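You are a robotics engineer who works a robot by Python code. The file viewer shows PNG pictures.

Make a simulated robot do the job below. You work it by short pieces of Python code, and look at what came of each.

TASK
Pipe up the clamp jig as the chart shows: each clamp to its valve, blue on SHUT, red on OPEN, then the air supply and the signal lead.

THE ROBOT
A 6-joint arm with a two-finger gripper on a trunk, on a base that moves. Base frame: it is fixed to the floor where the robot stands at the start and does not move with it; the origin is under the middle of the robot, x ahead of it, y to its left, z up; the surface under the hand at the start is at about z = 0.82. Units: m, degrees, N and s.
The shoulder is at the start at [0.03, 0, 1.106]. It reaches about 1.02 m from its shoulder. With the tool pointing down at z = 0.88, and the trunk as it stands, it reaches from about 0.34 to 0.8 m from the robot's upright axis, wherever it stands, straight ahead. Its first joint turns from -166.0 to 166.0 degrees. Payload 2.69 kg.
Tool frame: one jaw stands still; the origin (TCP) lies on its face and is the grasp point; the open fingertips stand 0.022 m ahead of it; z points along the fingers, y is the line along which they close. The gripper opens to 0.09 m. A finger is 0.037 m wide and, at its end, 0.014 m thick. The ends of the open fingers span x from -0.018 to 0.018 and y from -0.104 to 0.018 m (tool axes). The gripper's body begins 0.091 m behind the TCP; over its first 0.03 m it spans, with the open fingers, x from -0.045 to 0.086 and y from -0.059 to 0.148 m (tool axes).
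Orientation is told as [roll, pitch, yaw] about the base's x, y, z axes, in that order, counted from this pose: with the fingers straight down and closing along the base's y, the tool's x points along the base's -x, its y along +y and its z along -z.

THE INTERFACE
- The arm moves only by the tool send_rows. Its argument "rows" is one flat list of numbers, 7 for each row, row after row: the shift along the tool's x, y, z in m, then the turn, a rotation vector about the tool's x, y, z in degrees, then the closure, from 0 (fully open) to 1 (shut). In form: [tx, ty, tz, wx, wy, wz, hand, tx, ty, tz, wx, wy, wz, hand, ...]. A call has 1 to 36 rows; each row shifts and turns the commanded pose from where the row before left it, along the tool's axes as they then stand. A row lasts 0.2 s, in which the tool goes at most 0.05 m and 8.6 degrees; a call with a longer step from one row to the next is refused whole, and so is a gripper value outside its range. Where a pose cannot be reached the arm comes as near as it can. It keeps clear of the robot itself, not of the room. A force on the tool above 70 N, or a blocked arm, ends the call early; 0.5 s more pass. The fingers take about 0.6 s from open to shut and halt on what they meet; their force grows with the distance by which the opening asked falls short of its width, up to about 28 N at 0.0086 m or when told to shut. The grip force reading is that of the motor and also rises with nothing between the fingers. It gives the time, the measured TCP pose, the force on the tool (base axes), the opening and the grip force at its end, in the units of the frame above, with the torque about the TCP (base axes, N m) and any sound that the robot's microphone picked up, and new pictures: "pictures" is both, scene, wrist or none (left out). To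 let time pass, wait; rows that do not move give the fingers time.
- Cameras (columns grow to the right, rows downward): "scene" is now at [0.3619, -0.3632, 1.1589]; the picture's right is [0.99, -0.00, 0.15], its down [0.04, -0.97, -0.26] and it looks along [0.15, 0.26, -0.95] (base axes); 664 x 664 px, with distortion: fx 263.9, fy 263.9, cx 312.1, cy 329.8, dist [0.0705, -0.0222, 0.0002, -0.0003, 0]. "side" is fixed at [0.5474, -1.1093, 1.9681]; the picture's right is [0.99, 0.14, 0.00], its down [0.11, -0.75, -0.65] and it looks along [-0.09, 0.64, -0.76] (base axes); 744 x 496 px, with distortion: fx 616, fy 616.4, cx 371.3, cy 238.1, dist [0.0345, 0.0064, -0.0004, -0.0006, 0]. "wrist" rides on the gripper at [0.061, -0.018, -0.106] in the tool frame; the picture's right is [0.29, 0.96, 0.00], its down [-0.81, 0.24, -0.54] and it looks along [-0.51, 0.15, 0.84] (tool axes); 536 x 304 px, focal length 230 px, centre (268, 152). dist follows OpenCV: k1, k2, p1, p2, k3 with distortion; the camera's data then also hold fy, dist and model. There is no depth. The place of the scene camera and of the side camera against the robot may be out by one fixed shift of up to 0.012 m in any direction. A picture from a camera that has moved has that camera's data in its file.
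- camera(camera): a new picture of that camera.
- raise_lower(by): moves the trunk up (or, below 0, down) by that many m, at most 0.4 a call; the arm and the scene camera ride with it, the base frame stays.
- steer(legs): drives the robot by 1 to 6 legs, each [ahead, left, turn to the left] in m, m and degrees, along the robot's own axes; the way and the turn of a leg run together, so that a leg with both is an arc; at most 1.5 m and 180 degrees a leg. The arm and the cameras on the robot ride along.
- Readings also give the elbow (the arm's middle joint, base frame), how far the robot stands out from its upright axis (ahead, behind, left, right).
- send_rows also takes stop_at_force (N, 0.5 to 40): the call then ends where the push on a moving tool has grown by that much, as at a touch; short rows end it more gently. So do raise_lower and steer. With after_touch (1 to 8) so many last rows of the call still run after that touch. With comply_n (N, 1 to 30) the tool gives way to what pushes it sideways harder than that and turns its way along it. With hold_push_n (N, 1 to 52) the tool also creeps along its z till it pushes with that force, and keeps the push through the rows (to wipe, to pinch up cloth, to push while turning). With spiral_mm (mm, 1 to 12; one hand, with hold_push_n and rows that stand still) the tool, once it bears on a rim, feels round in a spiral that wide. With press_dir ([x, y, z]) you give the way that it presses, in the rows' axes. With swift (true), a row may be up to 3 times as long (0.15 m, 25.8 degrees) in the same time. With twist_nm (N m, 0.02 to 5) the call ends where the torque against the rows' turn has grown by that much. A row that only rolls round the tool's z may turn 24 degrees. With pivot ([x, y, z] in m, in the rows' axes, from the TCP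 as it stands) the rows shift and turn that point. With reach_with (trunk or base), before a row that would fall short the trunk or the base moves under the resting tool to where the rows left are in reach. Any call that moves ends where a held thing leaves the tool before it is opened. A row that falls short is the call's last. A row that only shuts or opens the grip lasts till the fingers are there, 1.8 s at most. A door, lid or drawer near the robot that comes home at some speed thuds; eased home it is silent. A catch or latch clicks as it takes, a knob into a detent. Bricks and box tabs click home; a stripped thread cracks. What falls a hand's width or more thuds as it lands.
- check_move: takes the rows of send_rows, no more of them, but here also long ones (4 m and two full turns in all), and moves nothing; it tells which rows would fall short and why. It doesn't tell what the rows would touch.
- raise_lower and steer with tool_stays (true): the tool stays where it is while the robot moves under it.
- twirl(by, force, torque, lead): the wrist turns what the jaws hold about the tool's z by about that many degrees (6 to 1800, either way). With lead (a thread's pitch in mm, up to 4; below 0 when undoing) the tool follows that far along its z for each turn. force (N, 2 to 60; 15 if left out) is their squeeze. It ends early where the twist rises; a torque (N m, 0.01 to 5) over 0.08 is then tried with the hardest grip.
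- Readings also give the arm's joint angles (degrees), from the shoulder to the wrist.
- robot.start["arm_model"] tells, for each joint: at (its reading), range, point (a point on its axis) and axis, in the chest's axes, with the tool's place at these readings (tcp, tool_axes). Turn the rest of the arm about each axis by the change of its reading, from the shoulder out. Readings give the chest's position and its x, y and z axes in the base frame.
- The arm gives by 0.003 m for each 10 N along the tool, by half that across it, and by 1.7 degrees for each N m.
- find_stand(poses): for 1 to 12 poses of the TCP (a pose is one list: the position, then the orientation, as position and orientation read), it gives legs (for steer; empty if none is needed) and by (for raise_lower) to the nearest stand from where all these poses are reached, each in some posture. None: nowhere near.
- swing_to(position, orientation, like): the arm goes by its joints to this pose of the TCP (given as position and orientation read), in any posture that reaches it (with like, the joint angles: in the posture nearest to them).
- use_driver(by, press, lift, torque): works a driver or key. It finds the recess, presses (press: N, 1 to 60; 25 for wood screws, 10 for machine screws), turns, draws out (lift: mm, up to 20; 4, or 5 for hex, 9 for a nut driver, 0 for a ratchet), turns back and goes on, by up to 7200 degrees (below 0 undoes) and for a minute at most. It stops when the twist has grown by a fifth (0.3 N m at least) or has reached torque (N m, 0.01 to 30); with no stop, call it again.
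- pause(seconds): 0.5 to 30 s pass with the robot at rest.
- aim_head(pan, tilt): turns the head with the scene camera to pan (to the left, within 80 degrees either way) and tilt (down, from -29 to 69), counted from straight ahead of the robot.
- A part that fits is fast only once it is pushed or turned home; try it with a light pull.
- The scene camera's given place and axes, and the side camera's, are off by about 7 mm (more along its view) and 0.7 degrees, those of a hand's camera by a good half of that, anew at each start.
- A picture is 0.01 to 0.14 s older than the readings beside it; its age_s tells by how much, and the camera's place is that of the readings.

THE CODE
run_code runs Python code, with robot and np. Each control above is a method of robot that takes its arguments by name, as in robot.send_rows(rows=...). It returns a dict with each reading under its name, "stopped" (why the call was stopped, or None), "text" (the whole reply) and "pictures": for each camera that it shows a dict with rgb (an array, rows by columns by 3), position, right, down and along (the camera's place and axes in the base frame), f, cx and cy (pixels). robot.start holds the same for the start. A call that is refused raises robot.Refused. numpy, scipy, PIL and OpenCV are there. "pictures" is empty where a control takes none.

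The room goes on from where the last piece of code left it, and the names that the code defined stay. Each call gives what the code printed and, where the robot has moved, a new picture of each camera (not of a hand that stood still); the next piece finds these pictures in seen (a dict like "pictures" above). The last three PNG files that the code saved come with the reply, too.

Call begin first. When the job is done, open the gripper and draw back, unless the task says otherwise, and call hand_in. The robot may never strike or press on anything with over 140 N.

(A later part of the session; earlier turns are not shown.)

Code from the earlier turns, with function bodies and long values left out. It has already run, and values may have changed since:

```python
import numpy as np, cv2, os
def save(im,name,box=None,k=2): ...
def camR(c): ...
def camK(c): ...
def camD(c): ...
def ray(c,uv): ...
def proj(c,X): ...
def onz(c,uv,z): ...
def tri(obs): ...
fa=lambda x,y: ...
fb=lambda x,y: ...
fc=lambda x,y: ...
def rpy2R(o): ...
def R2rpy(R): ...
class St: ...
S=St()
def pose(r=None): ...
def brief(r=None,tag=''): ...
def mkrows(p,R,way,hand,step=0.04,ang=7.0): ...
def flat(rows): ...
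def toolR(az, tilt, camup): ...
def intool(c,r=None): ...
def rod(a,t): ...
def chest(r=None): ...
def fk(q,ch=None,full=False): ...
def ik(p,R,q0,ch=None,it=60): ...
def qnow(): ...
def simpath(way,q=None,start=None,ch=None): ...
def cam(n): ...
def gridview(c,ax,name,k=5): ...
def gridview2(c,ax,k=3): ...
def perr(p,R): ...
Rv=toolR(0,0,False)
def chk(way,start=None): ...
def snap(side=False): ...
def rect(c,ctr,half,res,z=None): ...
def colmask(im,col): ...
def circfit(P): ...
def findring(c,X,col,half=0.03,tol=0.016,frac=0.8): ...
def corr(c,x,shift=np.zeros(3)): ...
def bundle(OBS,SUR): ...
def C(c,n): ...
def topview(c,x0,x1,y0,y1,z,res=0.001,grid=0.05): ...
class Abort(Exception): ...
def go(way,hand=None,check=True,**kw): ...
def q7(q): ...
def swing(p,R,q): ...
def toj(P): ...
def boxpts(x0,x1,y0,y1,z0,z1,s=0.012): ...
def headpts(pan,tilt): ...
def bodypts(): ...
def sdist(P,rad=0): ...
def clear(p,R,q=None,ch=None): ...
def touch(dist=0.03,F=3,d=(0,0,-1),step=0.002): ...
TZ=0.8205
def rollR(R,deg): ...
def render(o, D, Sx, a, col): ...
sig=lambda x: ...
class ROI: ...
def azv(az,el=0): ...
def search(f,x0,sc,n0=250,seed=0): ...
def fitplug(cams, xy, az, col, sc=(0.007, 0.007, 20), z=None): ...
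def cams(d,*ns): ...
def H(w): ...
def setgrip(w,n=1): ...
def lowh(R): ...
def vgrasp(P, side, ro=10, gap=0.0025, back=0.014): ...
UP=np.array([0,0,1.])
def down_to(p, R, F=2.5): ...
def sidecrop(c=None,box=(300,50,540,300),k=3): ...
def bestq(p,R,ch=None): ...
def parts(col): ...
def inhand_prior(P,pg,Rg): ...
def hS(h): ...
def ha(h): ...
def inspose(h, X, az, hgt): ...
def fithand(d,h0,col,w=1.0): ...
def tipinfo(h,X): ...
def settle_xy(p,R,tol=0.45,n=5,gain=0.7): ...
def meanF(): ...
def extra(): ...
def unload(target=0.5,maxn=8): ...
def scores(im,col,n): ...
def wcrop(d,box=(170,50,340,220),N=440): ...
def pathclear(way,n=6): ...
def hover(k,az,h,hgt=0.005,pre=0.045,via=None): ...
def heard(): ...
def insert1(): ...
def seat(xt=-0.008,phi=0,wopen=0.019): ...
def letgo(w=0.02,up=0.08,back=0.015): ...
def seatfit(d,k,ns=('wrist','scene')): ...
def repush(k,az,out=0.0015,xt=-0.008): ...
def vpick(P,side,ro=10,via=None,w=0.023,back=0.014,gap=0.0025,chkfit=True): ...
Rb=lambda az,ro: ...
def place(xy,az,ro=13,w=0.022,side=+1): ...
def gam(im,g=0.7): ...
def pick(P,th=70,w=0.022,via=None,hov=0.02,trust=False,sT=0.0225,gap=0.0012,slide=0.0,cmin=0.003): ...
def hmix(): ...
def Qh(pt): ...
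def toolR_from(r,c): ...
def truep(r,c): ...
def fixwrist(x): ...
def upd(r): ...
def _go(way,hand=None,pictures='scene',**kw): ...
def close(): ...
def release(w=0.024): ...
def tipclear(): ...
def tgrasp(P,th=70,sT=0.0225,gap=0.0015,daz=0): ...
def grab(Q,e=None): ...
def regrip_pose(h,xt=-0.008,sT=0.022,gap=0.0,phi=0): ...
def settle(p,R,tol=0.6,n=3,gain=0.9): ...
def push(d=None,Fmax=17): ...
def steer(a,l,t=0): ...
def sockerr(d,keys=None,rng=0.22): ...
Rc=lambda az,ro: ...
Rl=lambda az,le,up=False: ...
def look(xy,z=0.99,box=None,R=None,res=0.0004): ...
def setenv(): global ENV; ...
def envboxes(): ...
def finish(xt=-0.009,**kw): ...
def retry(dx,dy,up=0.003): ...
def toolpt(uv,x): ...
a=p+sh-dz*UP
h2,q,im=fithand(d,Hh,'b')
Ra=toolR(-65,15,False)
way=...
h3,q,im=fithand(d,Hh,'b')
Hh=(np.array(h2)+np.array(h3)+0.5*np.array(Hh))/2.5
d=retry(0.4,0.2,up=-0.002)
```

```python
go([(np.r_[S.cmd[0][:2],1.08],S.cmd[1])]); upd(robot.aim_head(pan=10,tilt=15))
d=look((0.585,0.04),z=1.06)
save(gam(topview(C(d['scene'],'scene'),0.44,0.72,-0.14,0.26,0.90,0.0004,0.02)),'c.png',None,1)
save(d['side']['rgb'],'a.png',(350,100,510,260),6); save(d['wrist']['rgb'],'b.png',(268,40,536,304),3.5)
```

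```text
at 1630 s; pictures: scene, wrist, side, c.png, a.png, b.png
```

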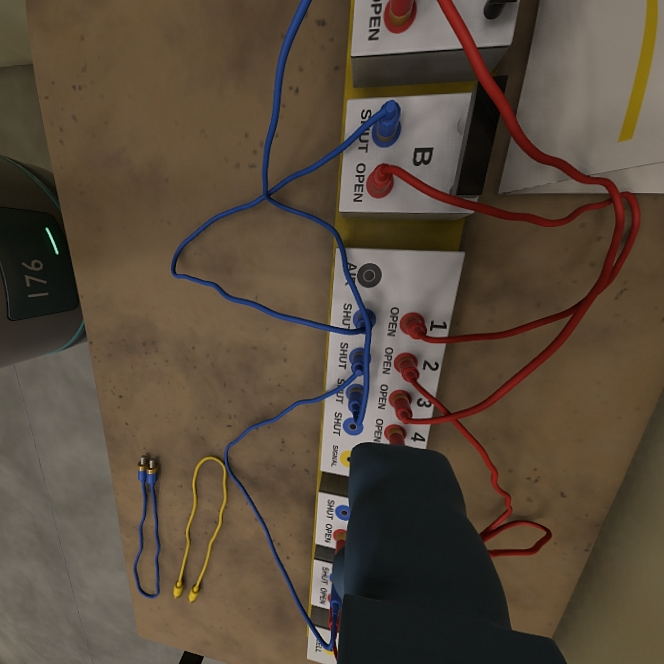

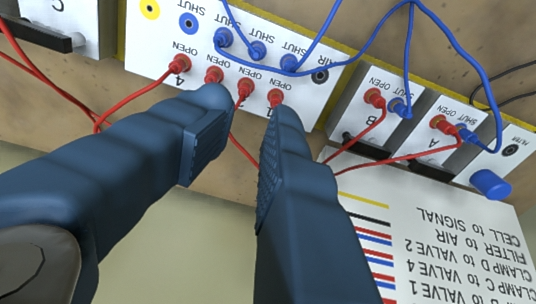

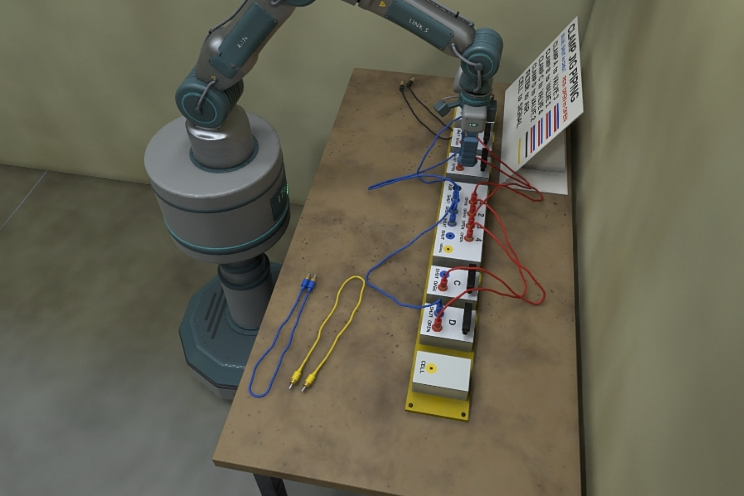

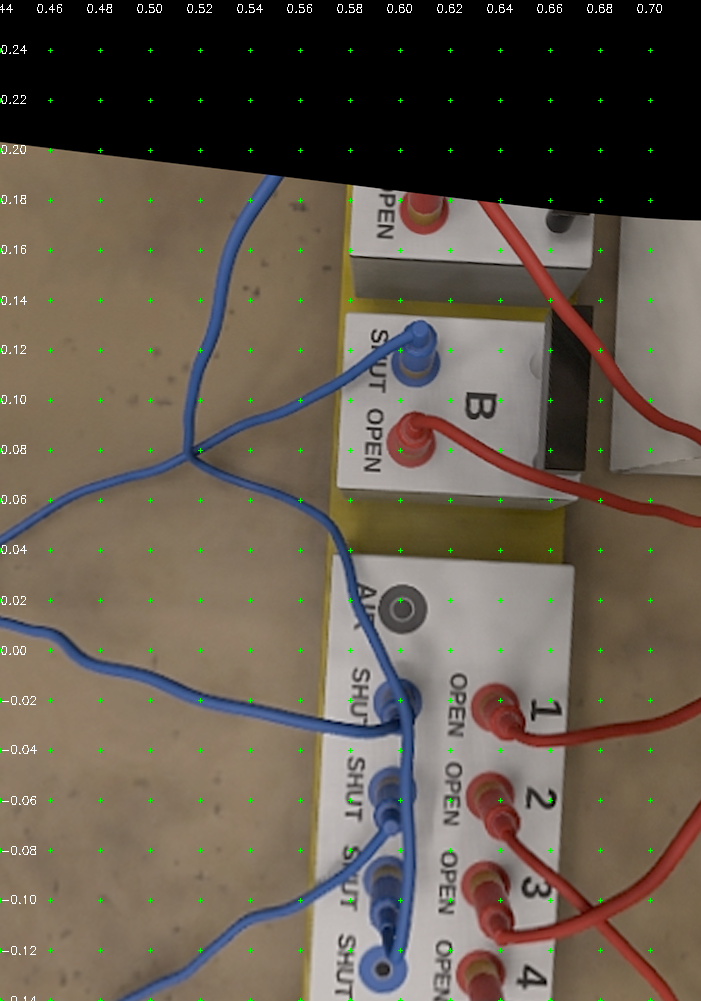

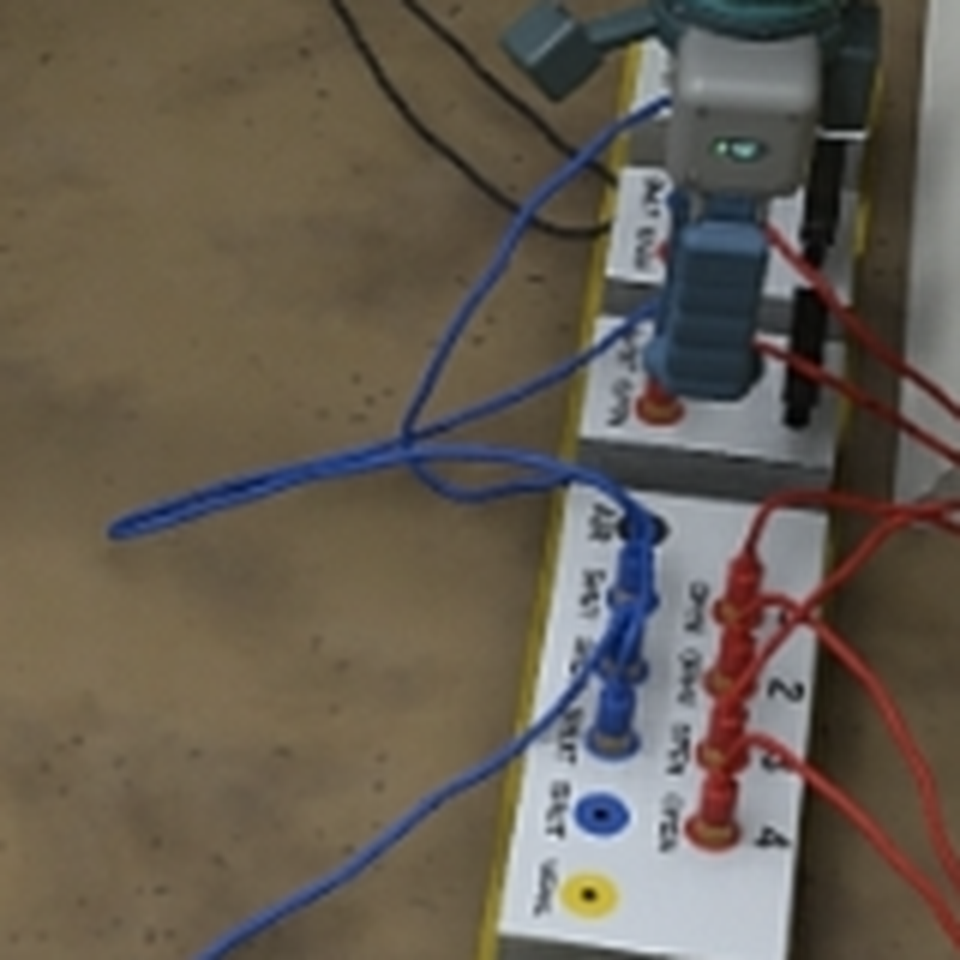

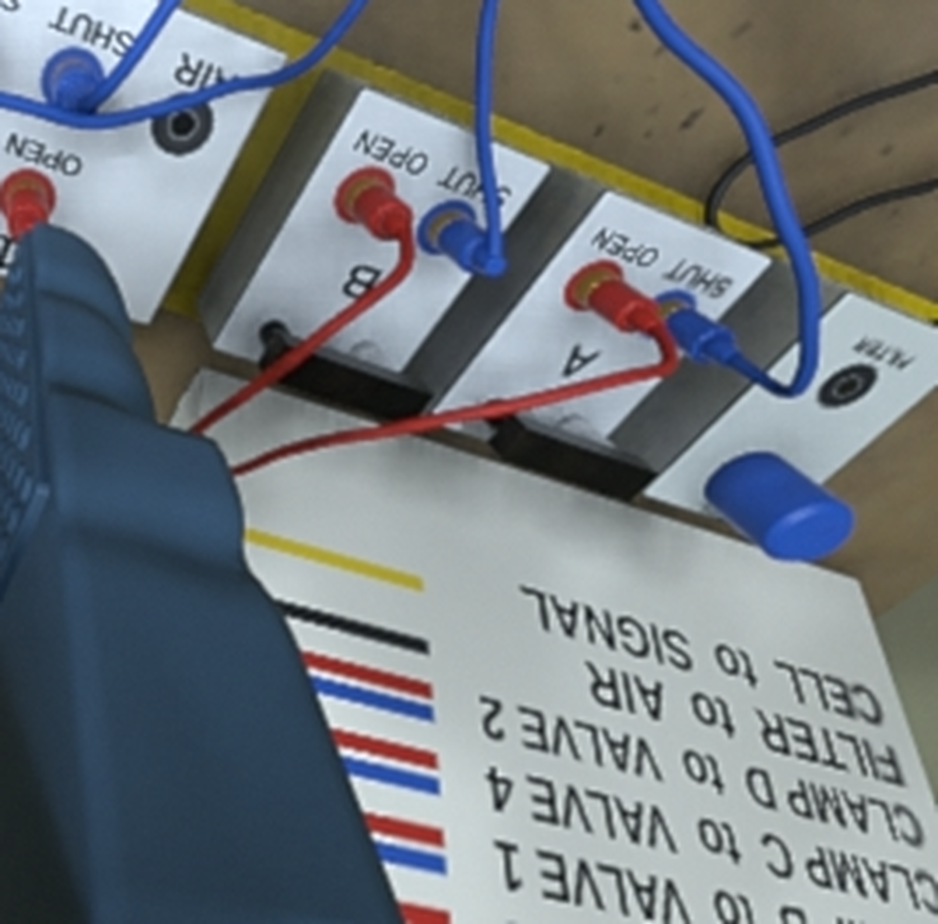

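```python
go([([0.55,-0.1,1.1],Rv)])
d=look((0.29,-0.33),z=0.97,box=(0.19,0.43,-0.47,-0.21),res=0.00025); brief()
```

```text
t 1635.1 p [0.31667, -0.42214, 0.96773] o [-0.051, -0.037, 0.069] F [-0.1, -0.2, 0.0] w 0.0196 g 0.0 q [55.0, 29.9, 0.0, 103.8, 0.0, 46.1, -54.6] 
   >> mean force: [-0.34, -0.04, 0.2] | joints allow a turn about the tool's z of: [220.0, -110.0]
at 1635 s; pictures: scene, wrist, side, c.png
```

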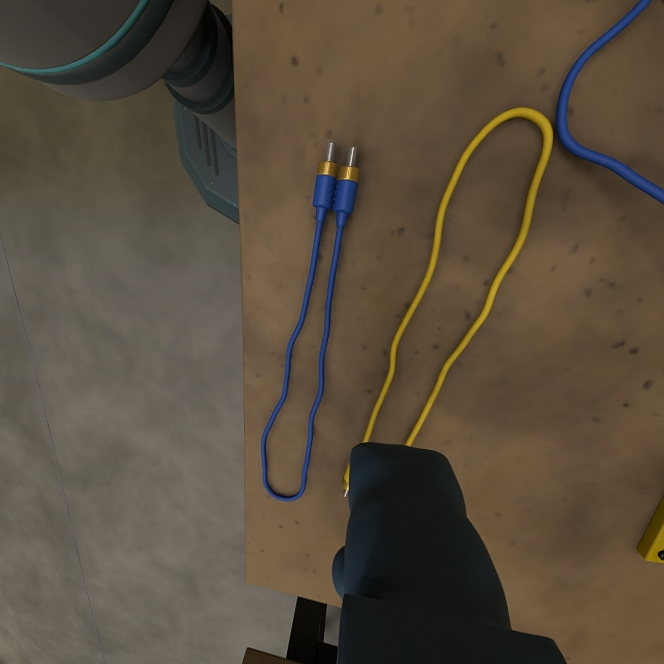

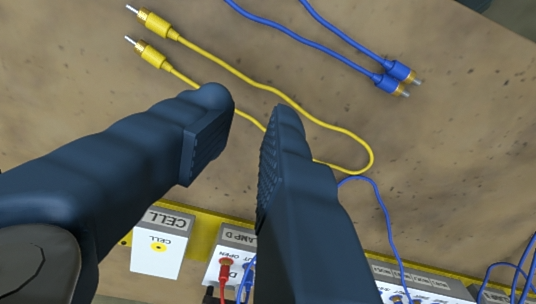

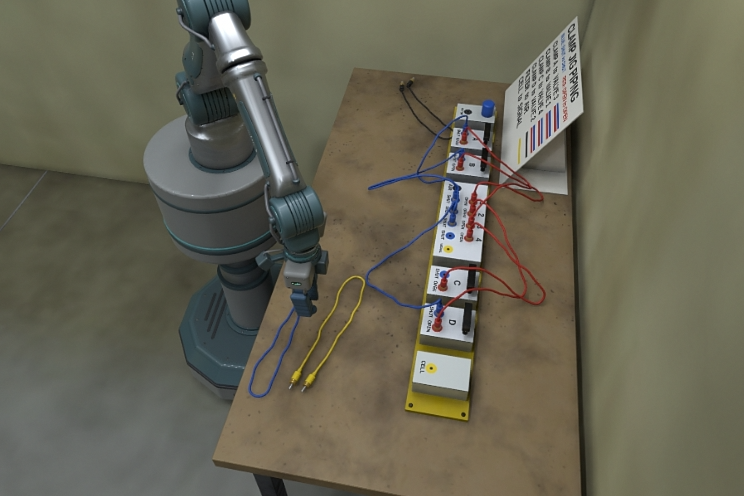

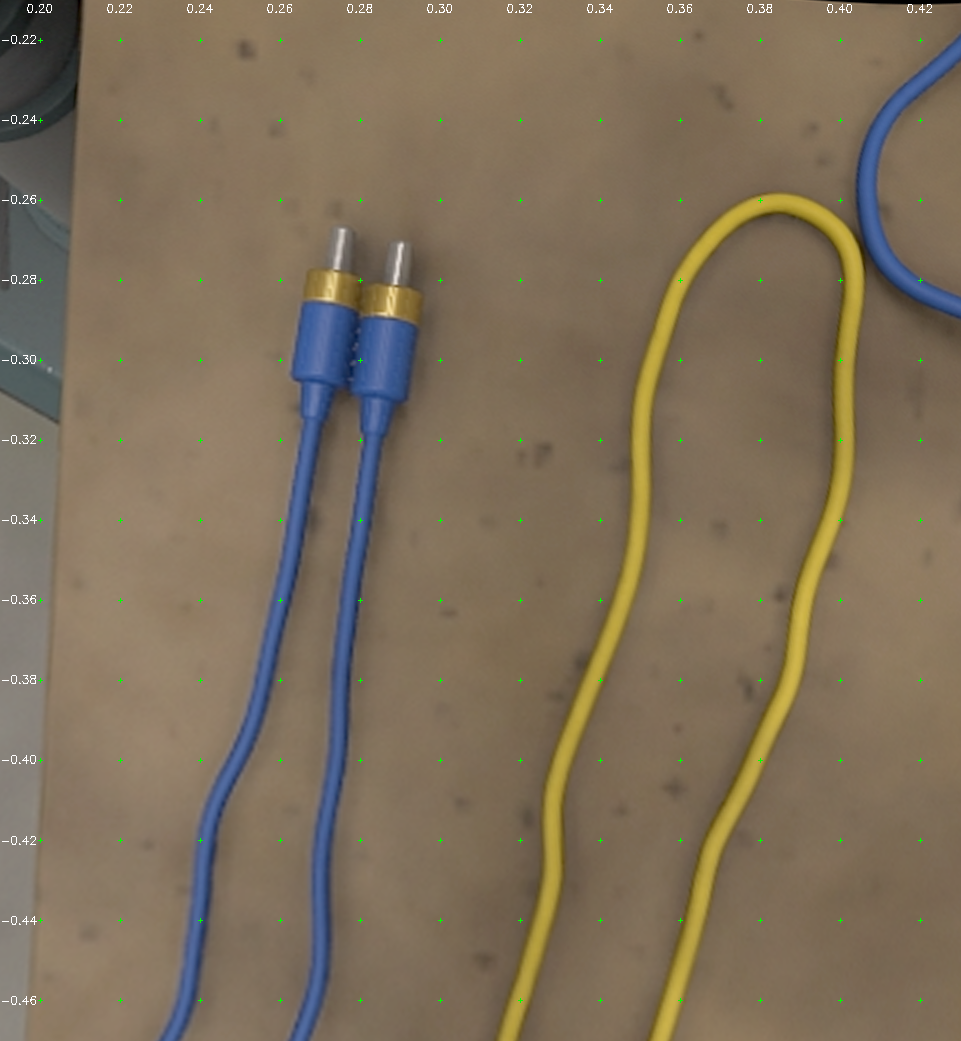

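```python
Rs=toolR(85,0,False); p0=np.array([0.2625,-0.425,TZ+0.0232])
way=[(p0+0.10*UP,Rs),(p0+0.025*UP,Rs)]; print(simpath(way),clear(p0,Rs))
go(way,hand=H(0.014)); settle_xy(p0,Rs); d=snap(); save(wcrop(d),'a.png')
ok=down_to(p0+0.003*UP,Rs,2.0); print(pose()[0])
if ok and pose()[0][2]<TZ+0.0245:
    dz=TZ+0.0232-pose()[0][2]; c=S.cmd[0]+UP*max(dz,0.0005 if S.r['stopped'] else dz)
    go([(c,Rs),(c+np.array([0.016,0.045,0]),Rs),(c+np.array([0.040,0.088,0]),Rs)],step=0.004,stop_at_force=4); brief()
    go([(S.cmd[0]+np.array([-0.004,0,0]),Rs),(S.cmd[0]+np.array([-0.004,0,0.12]),Rs)],step=0.01)
    d=look((0.29,-0.33),z=0.97,box=(0.19,0.43,-0.47,-0.21),res=0.00025)
```

```text
{'margin': np.float64(27.3), 'err': np.float64(0.0), 'jump': np.float64(4.1), 'qs': [array([  60.,   30.,  109.,    0.,   41., -145.]), array([  60.,   38.,  110.,    0.,   32., -145.])]} (0.0811, 'table')
down: dz -3.0 xy err [0.2 1.1] F [0.5, 0.0, 0.0] False
[ 0.2623 -0.4261  0.8437]
 t 1650.6 p [0.30242, -0.33582, 0.84446] o [-0.017, 0.02, 85.009] F [0.9, -0.1, 0.1] w 0.0134 g 0.1 q [50.2, 36.1, 0.0, 120.1, 0.0, 23.6, -134.7] 
   >> joints allow a turn about the tool's z of: [300.0, -30.0]
at 1658 s; pictures: scene, wrist, side, a.png, c.png
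```

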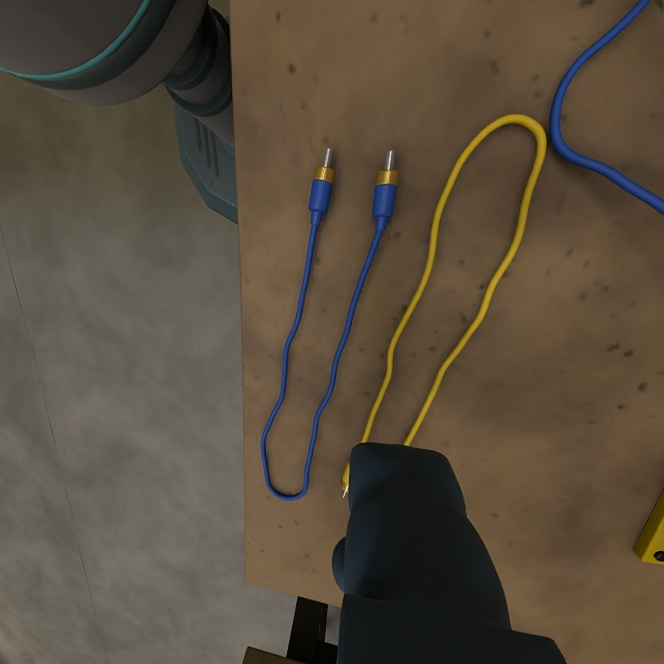

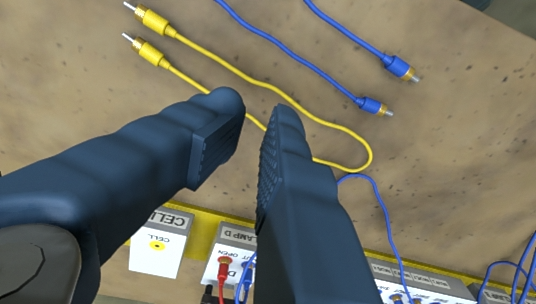

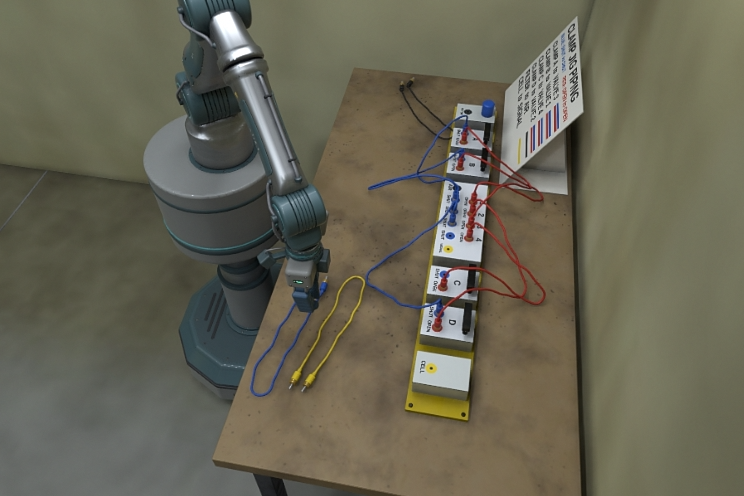

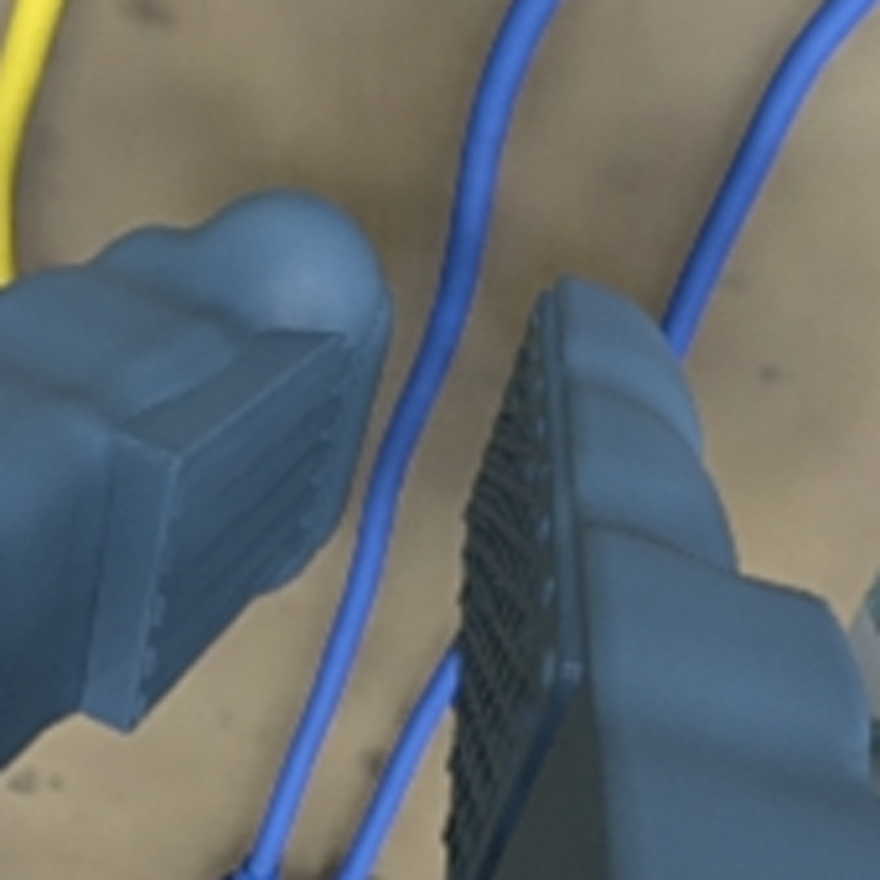

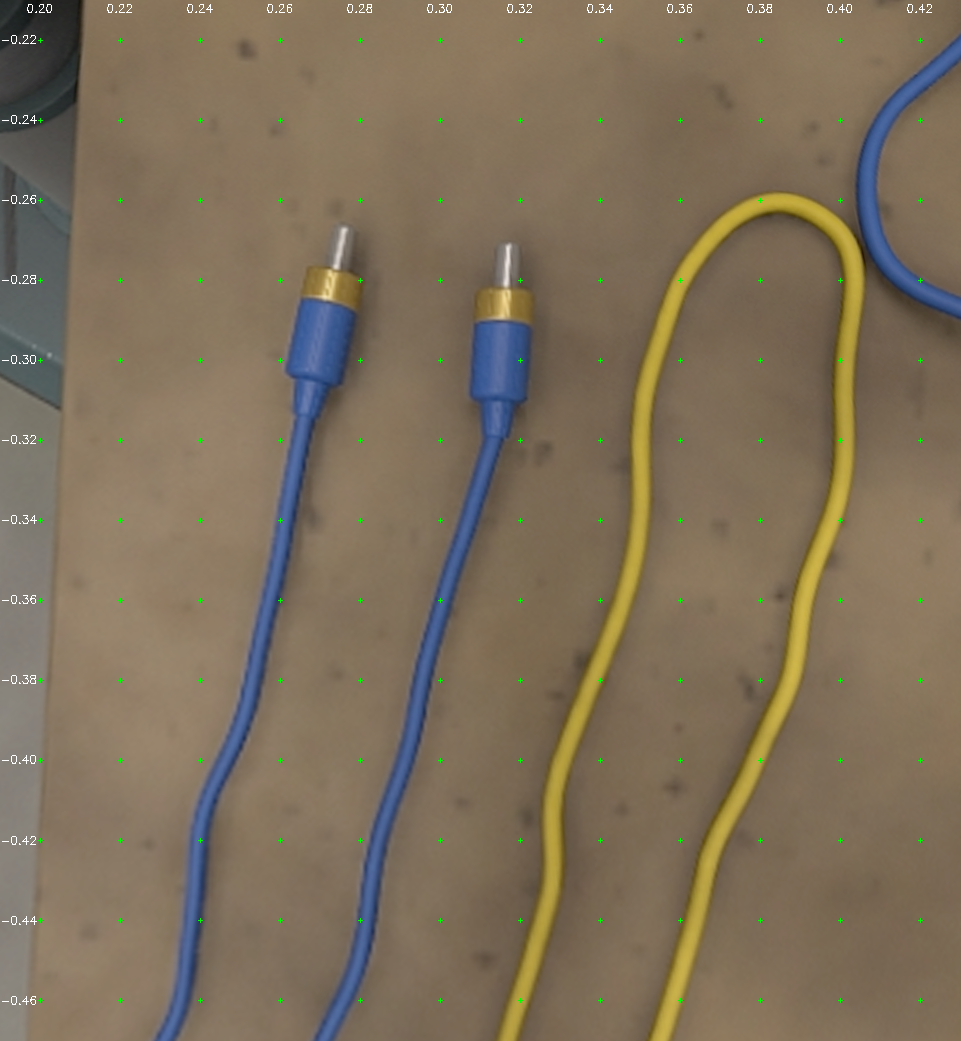

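```python
P=fitplug(cams(d,'scene','wrist'),(0.271,-0.291),81,'b',(0.004,0.004,8)); print(P['S'],P['az'],P['q'])
p,R=tgrasp(P,63); print(p,clear(p,R,bestq(p,R)),bestq(p,R))
via=[([0.29,-0.36,1.02],toolR(130,0,True)),([0.275,-0.31,0.99],toolR(P['az'],25,True))]
sp=simpath(via+[(p+0.08*UP,R),(p,R)]); print(sp)
if sp['margin']>8:
    Hh=pick(P,th=63,w=0.022,via=via); print(Hh); brief()
```

```text
[ 0.2738 -0.279   0.8279] 78.13920847470423 [0.53, 0.41]
[ 0.2777 -0.3012  0.8431] (0.0216, 'table') [66.7031 60.7257 93.2637 31.3527 84.8461 14.8434]
{'margin': np.float64(25.2), 'err': np.float64(0.0), 'jump': np.float64(4.0), 'qs': [array([ 53.,  19., 113.,   0.,  48.,  -3.]), array([ 60.,  26., 112.,  19.,  63.,  31.]), array([67., 51., 97., 31., 90., 18.]), array([67., 61., 93., 31., 85., 15.])]}
pick [ 0.2774 -0.3011  0.8431] clear (0.0216, 'table')
refit [ 0.4 -0.6  0. ] -0.0 [0.52]
down: dz 0.2 xy err [-0.2 -0.3] F [0.4, -0.3, 1.7] True
width 0.0132 27.9 prior [-0.0045 -0.0069  0.0252 62.9609  0.    ] fit [-0.0049 -0.0065  0.0251 63.0066 -1.6874] 0.54
[-0.0047 -0.0065  0.0252 62.9838 -1.6874]
 t 1674.9 p [0.27835, -0.30136, 0.86296] o [-0.09, 62.953, -101.724] F [0.3, -0.2, -0.3] w 0.0132 g 27.9 q [66.7, 57.8, 0.0, 95.0, 31.2, 85.7, 15.3] 
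   >> mean force: [-0.28, 0.27, -0.23] | joints allow a turn about the tool's z of: [150.0, -180.0]
at 1675 s; pictures: scene, wrist, side, a.png
```

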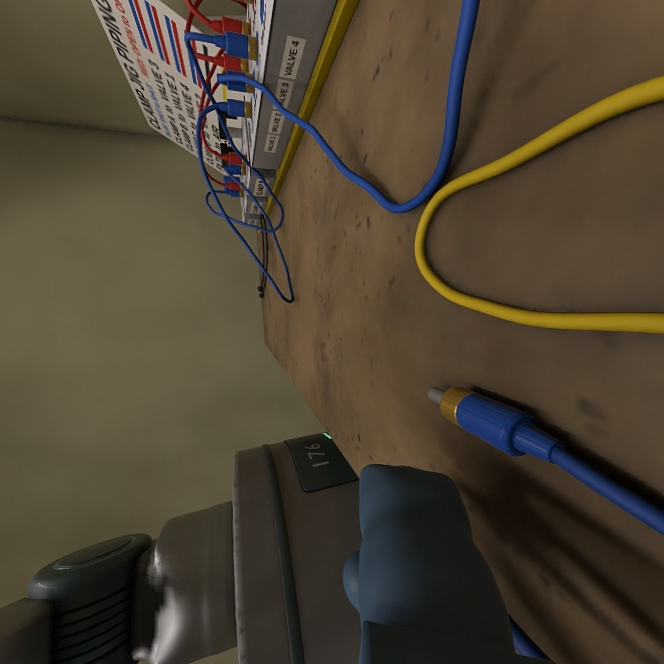

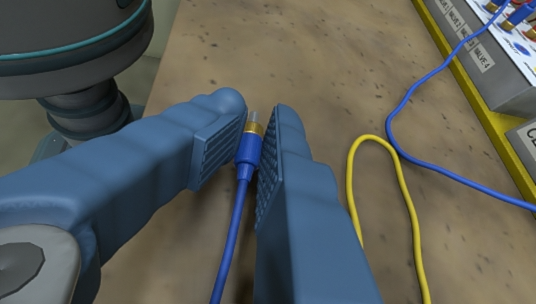

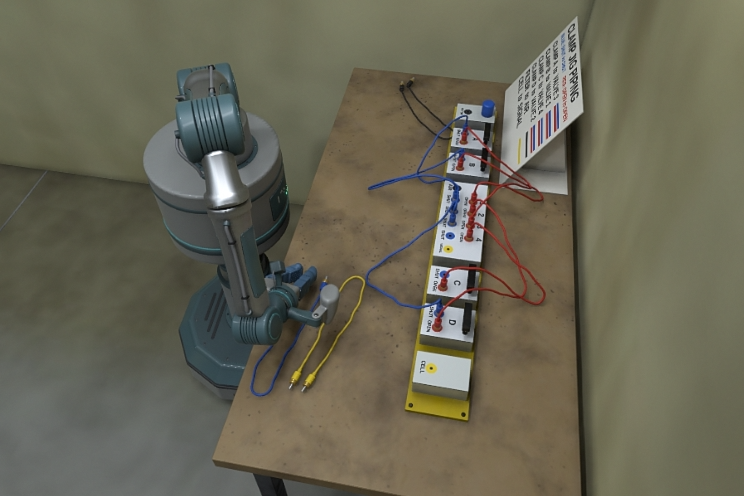

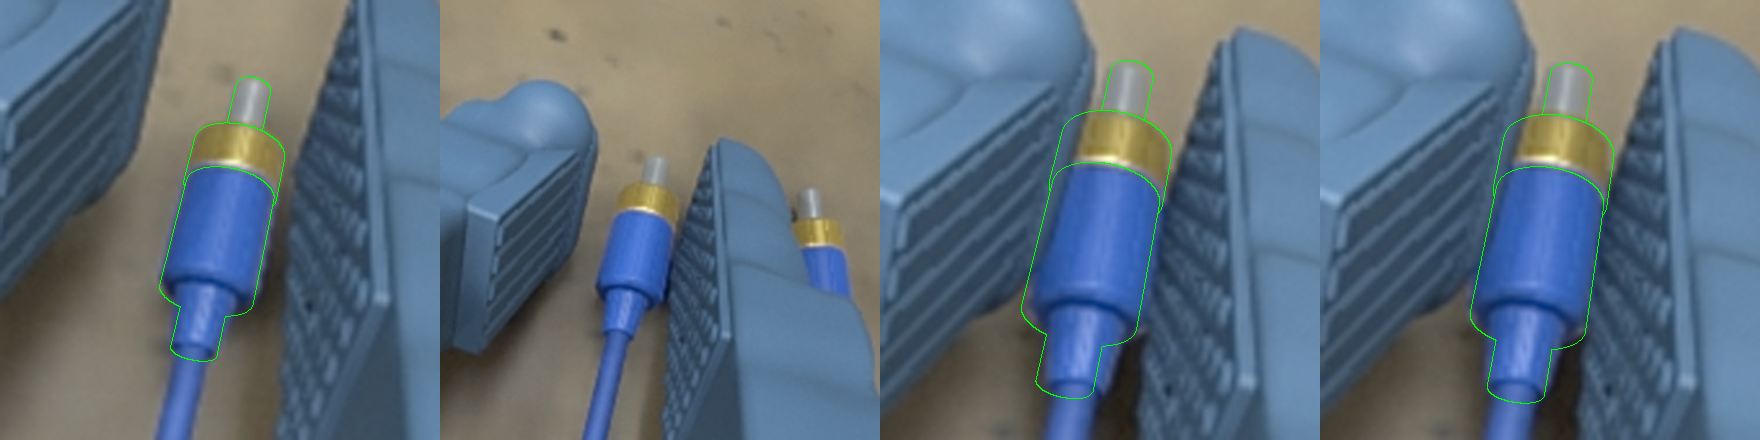

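```python
Rp=S.cmd[1]
way=[(S.cmd[0]+np.array([-0.005,-0.03,0.07]),Rp),([0.275,-0.41,1.02],toolR(P['az'],25,True)),([0.285,-0.42,1.15],toolR(-100,0,False)),([0.305,-0.35,1.29],toolR(-90,12,False)),([0.32,-0.26,1.38],toolR(-75,22,False)),([0.32,-0.24,1.45],toolR(-60,25,False))]
print(simpath(way),pathclear(way))
go(way,step=0.008,ang=3.5); upd(robot.pause(seconds=3)); brief()
```

```text
{'margin': np.float64(21.1), 'err': np.float64(0.0), 'jump': np.float64(4.0), 'qs': [array([68., 53., 91., 30., 94., 19.]), array([65., 33., 93., 15., 75., 31.]), array([58., 17., 94., -0., 69., 43.]), array([47.,  3., 91., -8., 78., 45.]), array([ 33.,  -8.,  90., -15.,  81.,  42.]), array([ 33., -10.,  81., -11.,  86.,  26.])]} (0.0258, 'table')
 t 1697.7 p [0.3172, -0.24, 1.4511] o [-0.1, -24.9, -60.0] F [-0.3, -0.1, -0.3] w 0.0132 g 28.2 q [33.0, -10.1, 0.0, 81.7, -11.3, 86.0, 26.0] 
   >> mean force: [0.1, 0.12, -0.6]
at 1698 s; pictures: scene, wrist, side
```

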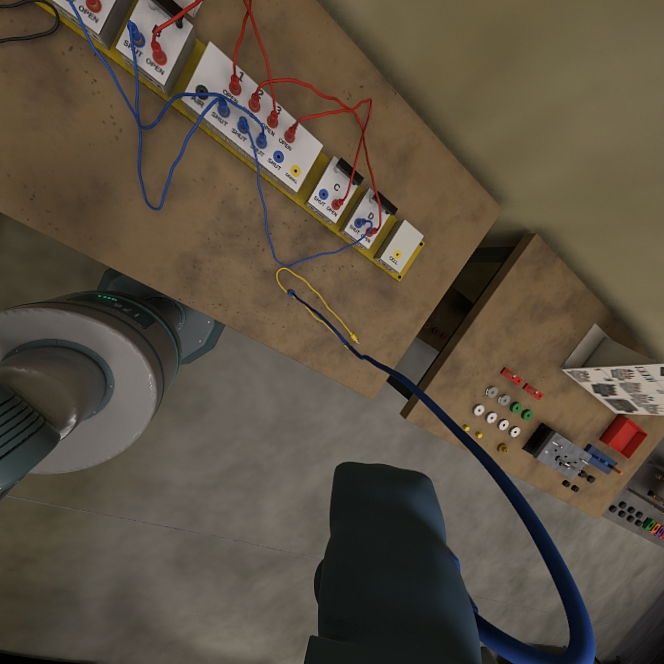

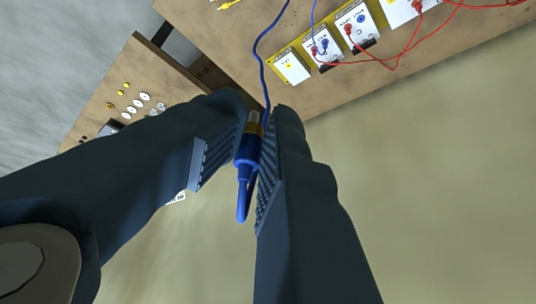

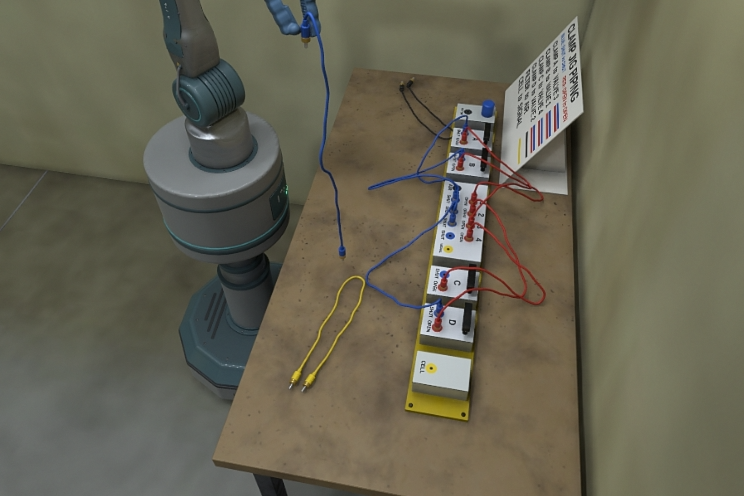

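```python
Ra=toolR(55,25,False)
way=[([0.34,-0.17,1.45],toolR(0,25,False)),([0.365,-0.115,1.45],Ra)]
print(simpath(way)); go(way,step=0.008,ang=3); upd(robot.pause(seconds=6))
a=np.array([0.365,-0.115,1.356])
way=[(a+0.02*UP,Ra),(a+np.array([0,-0.005,0.002]),Ra),(a+np.array([0.01,-0.06,-0.035]),Ra),(a+np.array([0.02,-0.14,-0.10]),Ra),(a+np.array([0.05,-0.21,-0.2]),Ra)]
sp=simpath(way); print(sp)
if sp['margin']>8: go(way,step=0.006,ang=3)
brief()
```

```text
{'margin': np.float64(8.8), 'err': np.float64(0.0), 'jump': np.float64(4.1), 'qs': [array([ 39., -11.,  84.,  15.,  88., -36.]), array([ 36.,  -2.,  74.,  26., 106., -83.])]}
Traceback (most recent call last):
  File "code153", line 3, in <module>
    print(simpath(way)); go(way,step=0.008,ang=3); upd(robot.pause(seconds=6))
                         ~~^^^^^^^^^^^^^^^^^^^^^^
  File "code16", line 7, in go
    if 'every row is in reach' not in t: raise Abort(t)
                                         ^^^^^^^^^^^^^^
Abort: would fall short: row 2 (row 2: the arm would meet the robot's body; short by 0.006 m and 5.0 degrees; the last pose is in reach with the trunk moved by 0.05 m; with reach_with the robot looks for a place from which the rows are in reach)
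at 1698 s; pictures: scene, wrist, side
```

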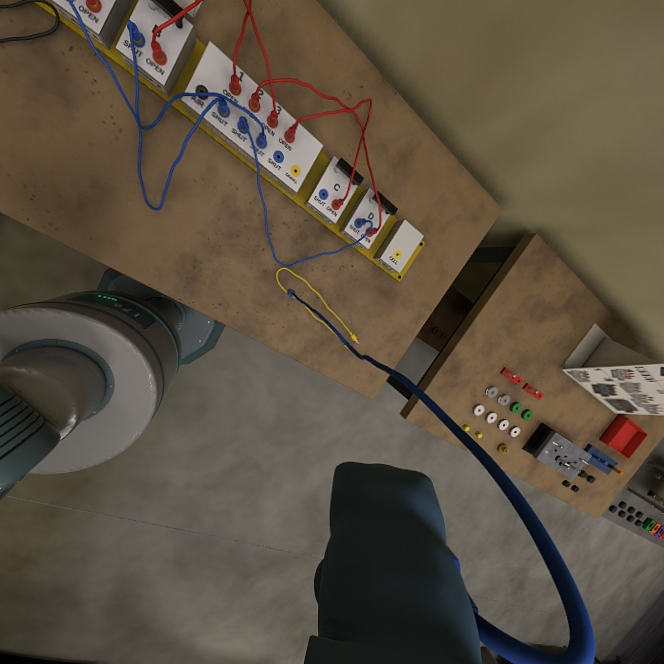

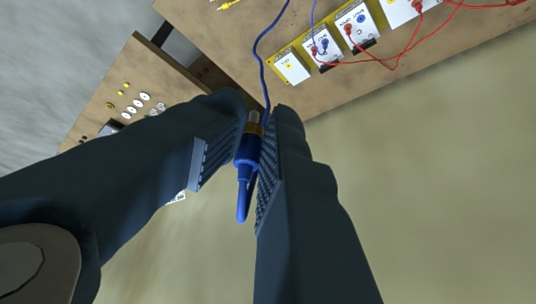

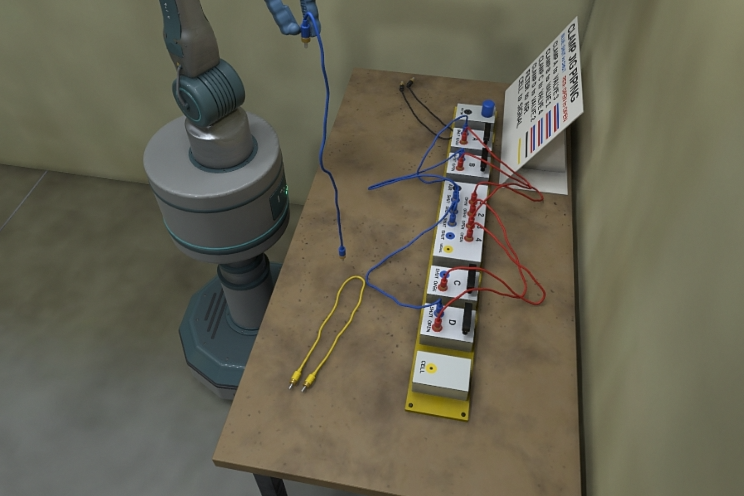

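```python
way=[([0.33,-0.06,1.44],toolR(-15,25,False))]; print(simpath(way)); go(way,step=0.008,ang=3)
steer(-0.003,-0.17)
way=[([0.365,-0.115,1.425],Ra)]
print(simpath(way)); go(way,step=0.008,ang=3); upd(robot.pause(seconds=6))
a=np.array([0.365,-0.115,1.356])
way=[(a+0.02*UP,Ra),(a+np.array([0,-0.005,0.002]),Ra),(a+np.array([0.01,-0.06,-0.035]),Ra),(a+np.array([0.02,-0.14,-0.10]),Ra),(a+np.array([0.05,-0.21,-0.2]),Ra)]
sp=simpath(way); print(sp)
if sp['margin']>8: go(way,step=0.006,ang=3)
brief()
```

```text
{'margin': np.float64(29.8), 'err': np.float64(0.0), 'jump': np.float64(2.6), 'qs': [array([ 13., -21.,  93.,  -1.,  83.,   2.])]}
[-0.0276, -0.1538, 0.6] None 
{'margin': np.float64(22.9), 'err': np.float64(0.0), 'jump': np.float64(4.3), 'qs': [array([  9., -12.,  88.,  22.,  92., -60.])]}
{'margin': np.float64(25.3), 'err': np.float64(0.0), 'jump': np.float64(3.1), 'qs': [array([  9., -14.,  97.,  22.,  85., -63.]), array([ 10., -14., 100.,  23.,  83., -65.]), array([ 19., -12., 104.,  24.,  81., -76.]), array([ 30.,  -5., 108.,  26.,  76., -91.]), array([  36.,    7.,  110.,   28.,   66., -103.])]}
 t 1731.0 p [0.41524, -0.32379, 1.15698] o [0.062, -25.027, 54.975] F [-0.8, -0.7, 0.2] w 0.0132 g 28.0 q [35.8, 5.7, 0.0, 110.8, 27.5, 66.3, -102.3] 
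   >> joints allow a turn about the tool's z of: [270.0, -70.0]
at 1731 s; pictures: scene, wrist, side
```

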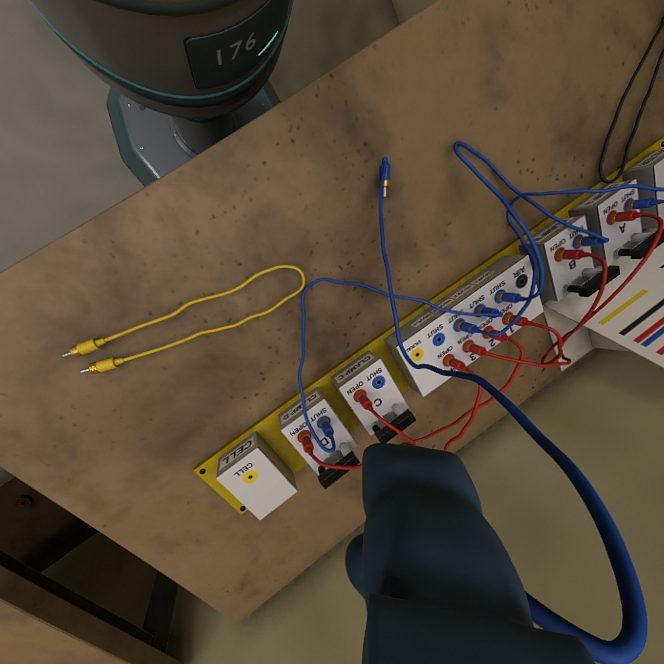

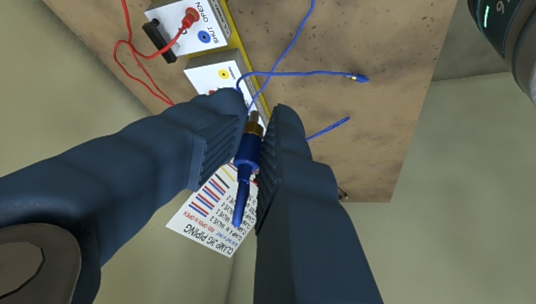

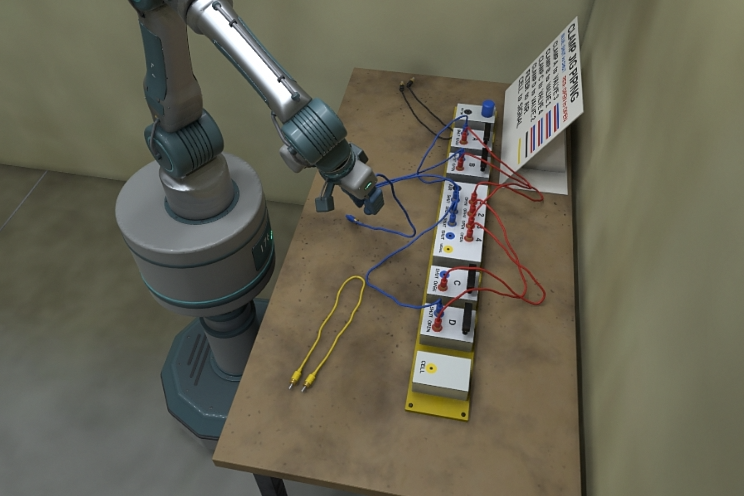

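```python
way=[([0.39,-0.38,1.21],Ra)]; print(simpath(way)); go(way,step=0.005,ang=3); d=snap(True); save(d['scene']['rgb'],'a.png',(280,110,480,330),4)
```

```text
{'margin': np.float64(37.9), 'err': np.float64(0.0), 'jump': np.float64(2.3), 'qs': [array([  44.,    7.,  102.,   25.,   77., -105.])]}
at 1736 s; pictures: scene, wrist, side, a.png
```

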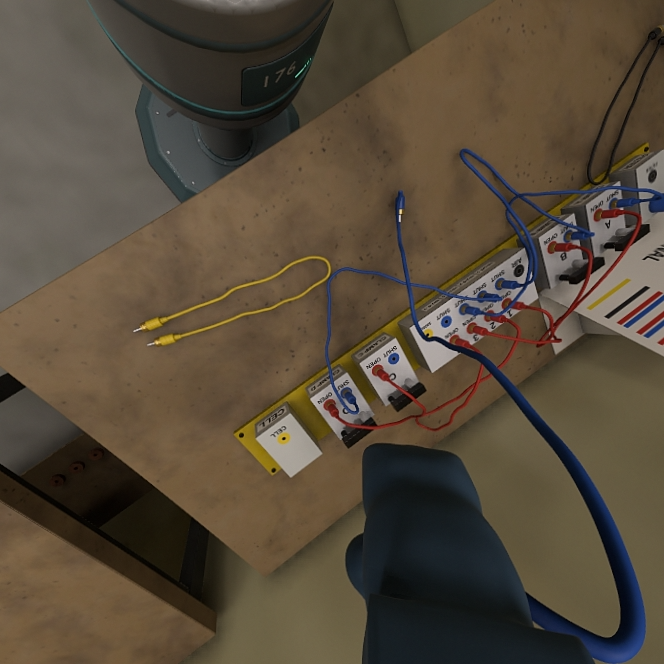

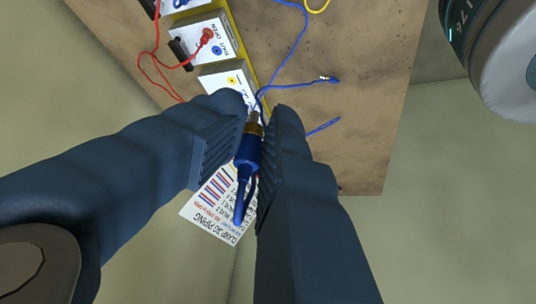

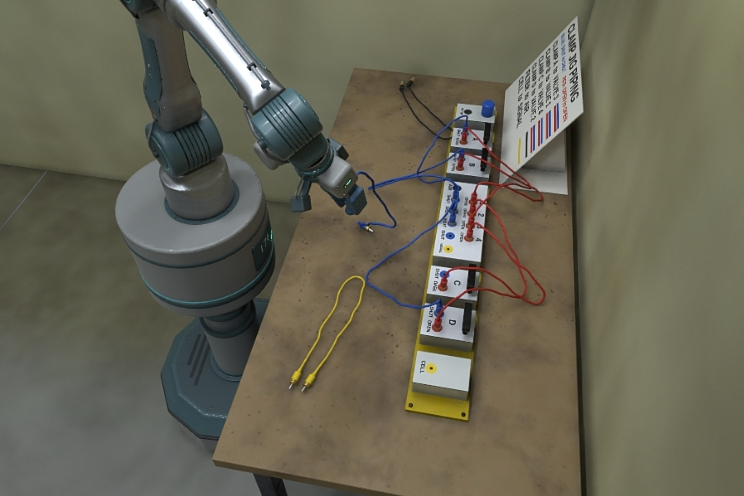

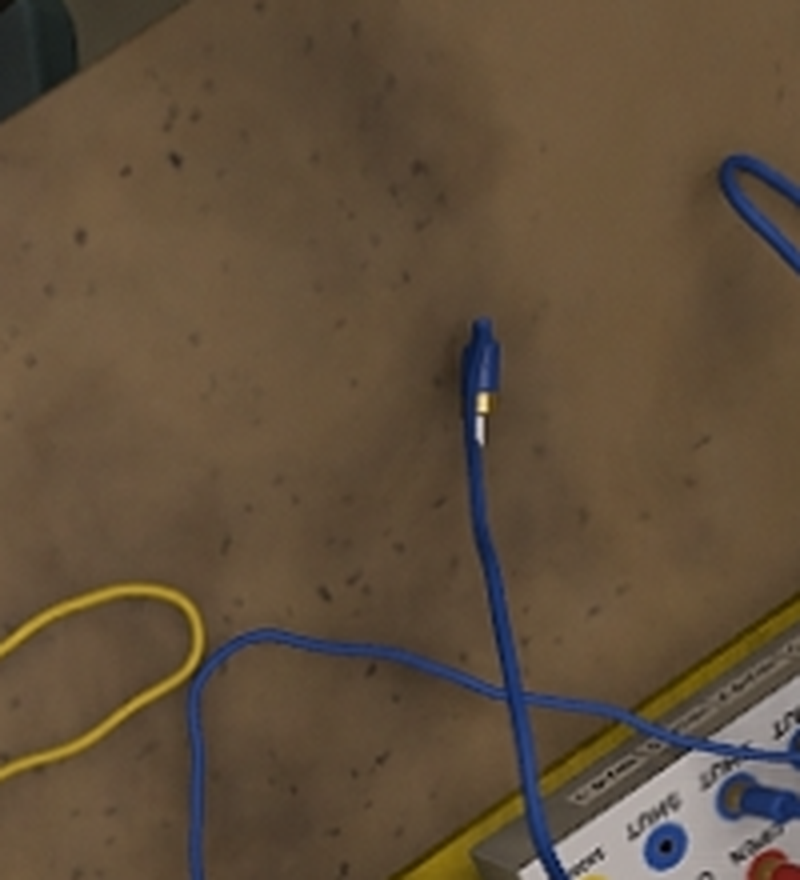

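```python
way=[([0.37,-0.27,1.31],Ra),([0.36,-0.17,1.40],Ra),([0.345,-0.09,1.41],Ra)]; print(simpath(way)); go(way,step=0.007,ang=3); upd(robot.pause(seconds=6)); d=snap(True)
save(d['scene']['rgb'],'a.png',(230,210,400,380),5); save(d['side']['rgb'],'b.png',(300,100,440,240),6)
```

```text
{'margin': np.float64(22.6), 'err': np.float64(0.0), 'jump': np.float64(3.1), 'qs': [array([ 33.,  -7., 101.,  25.,  85., -90.]), array([ 19., -12.,  92.,  24.,  92., -71.]), array([  4., -16.,  93.,  21.,  89., -57.])]}
at 1756 s; pictures: scene, wrist, side, a.png, b.png
```

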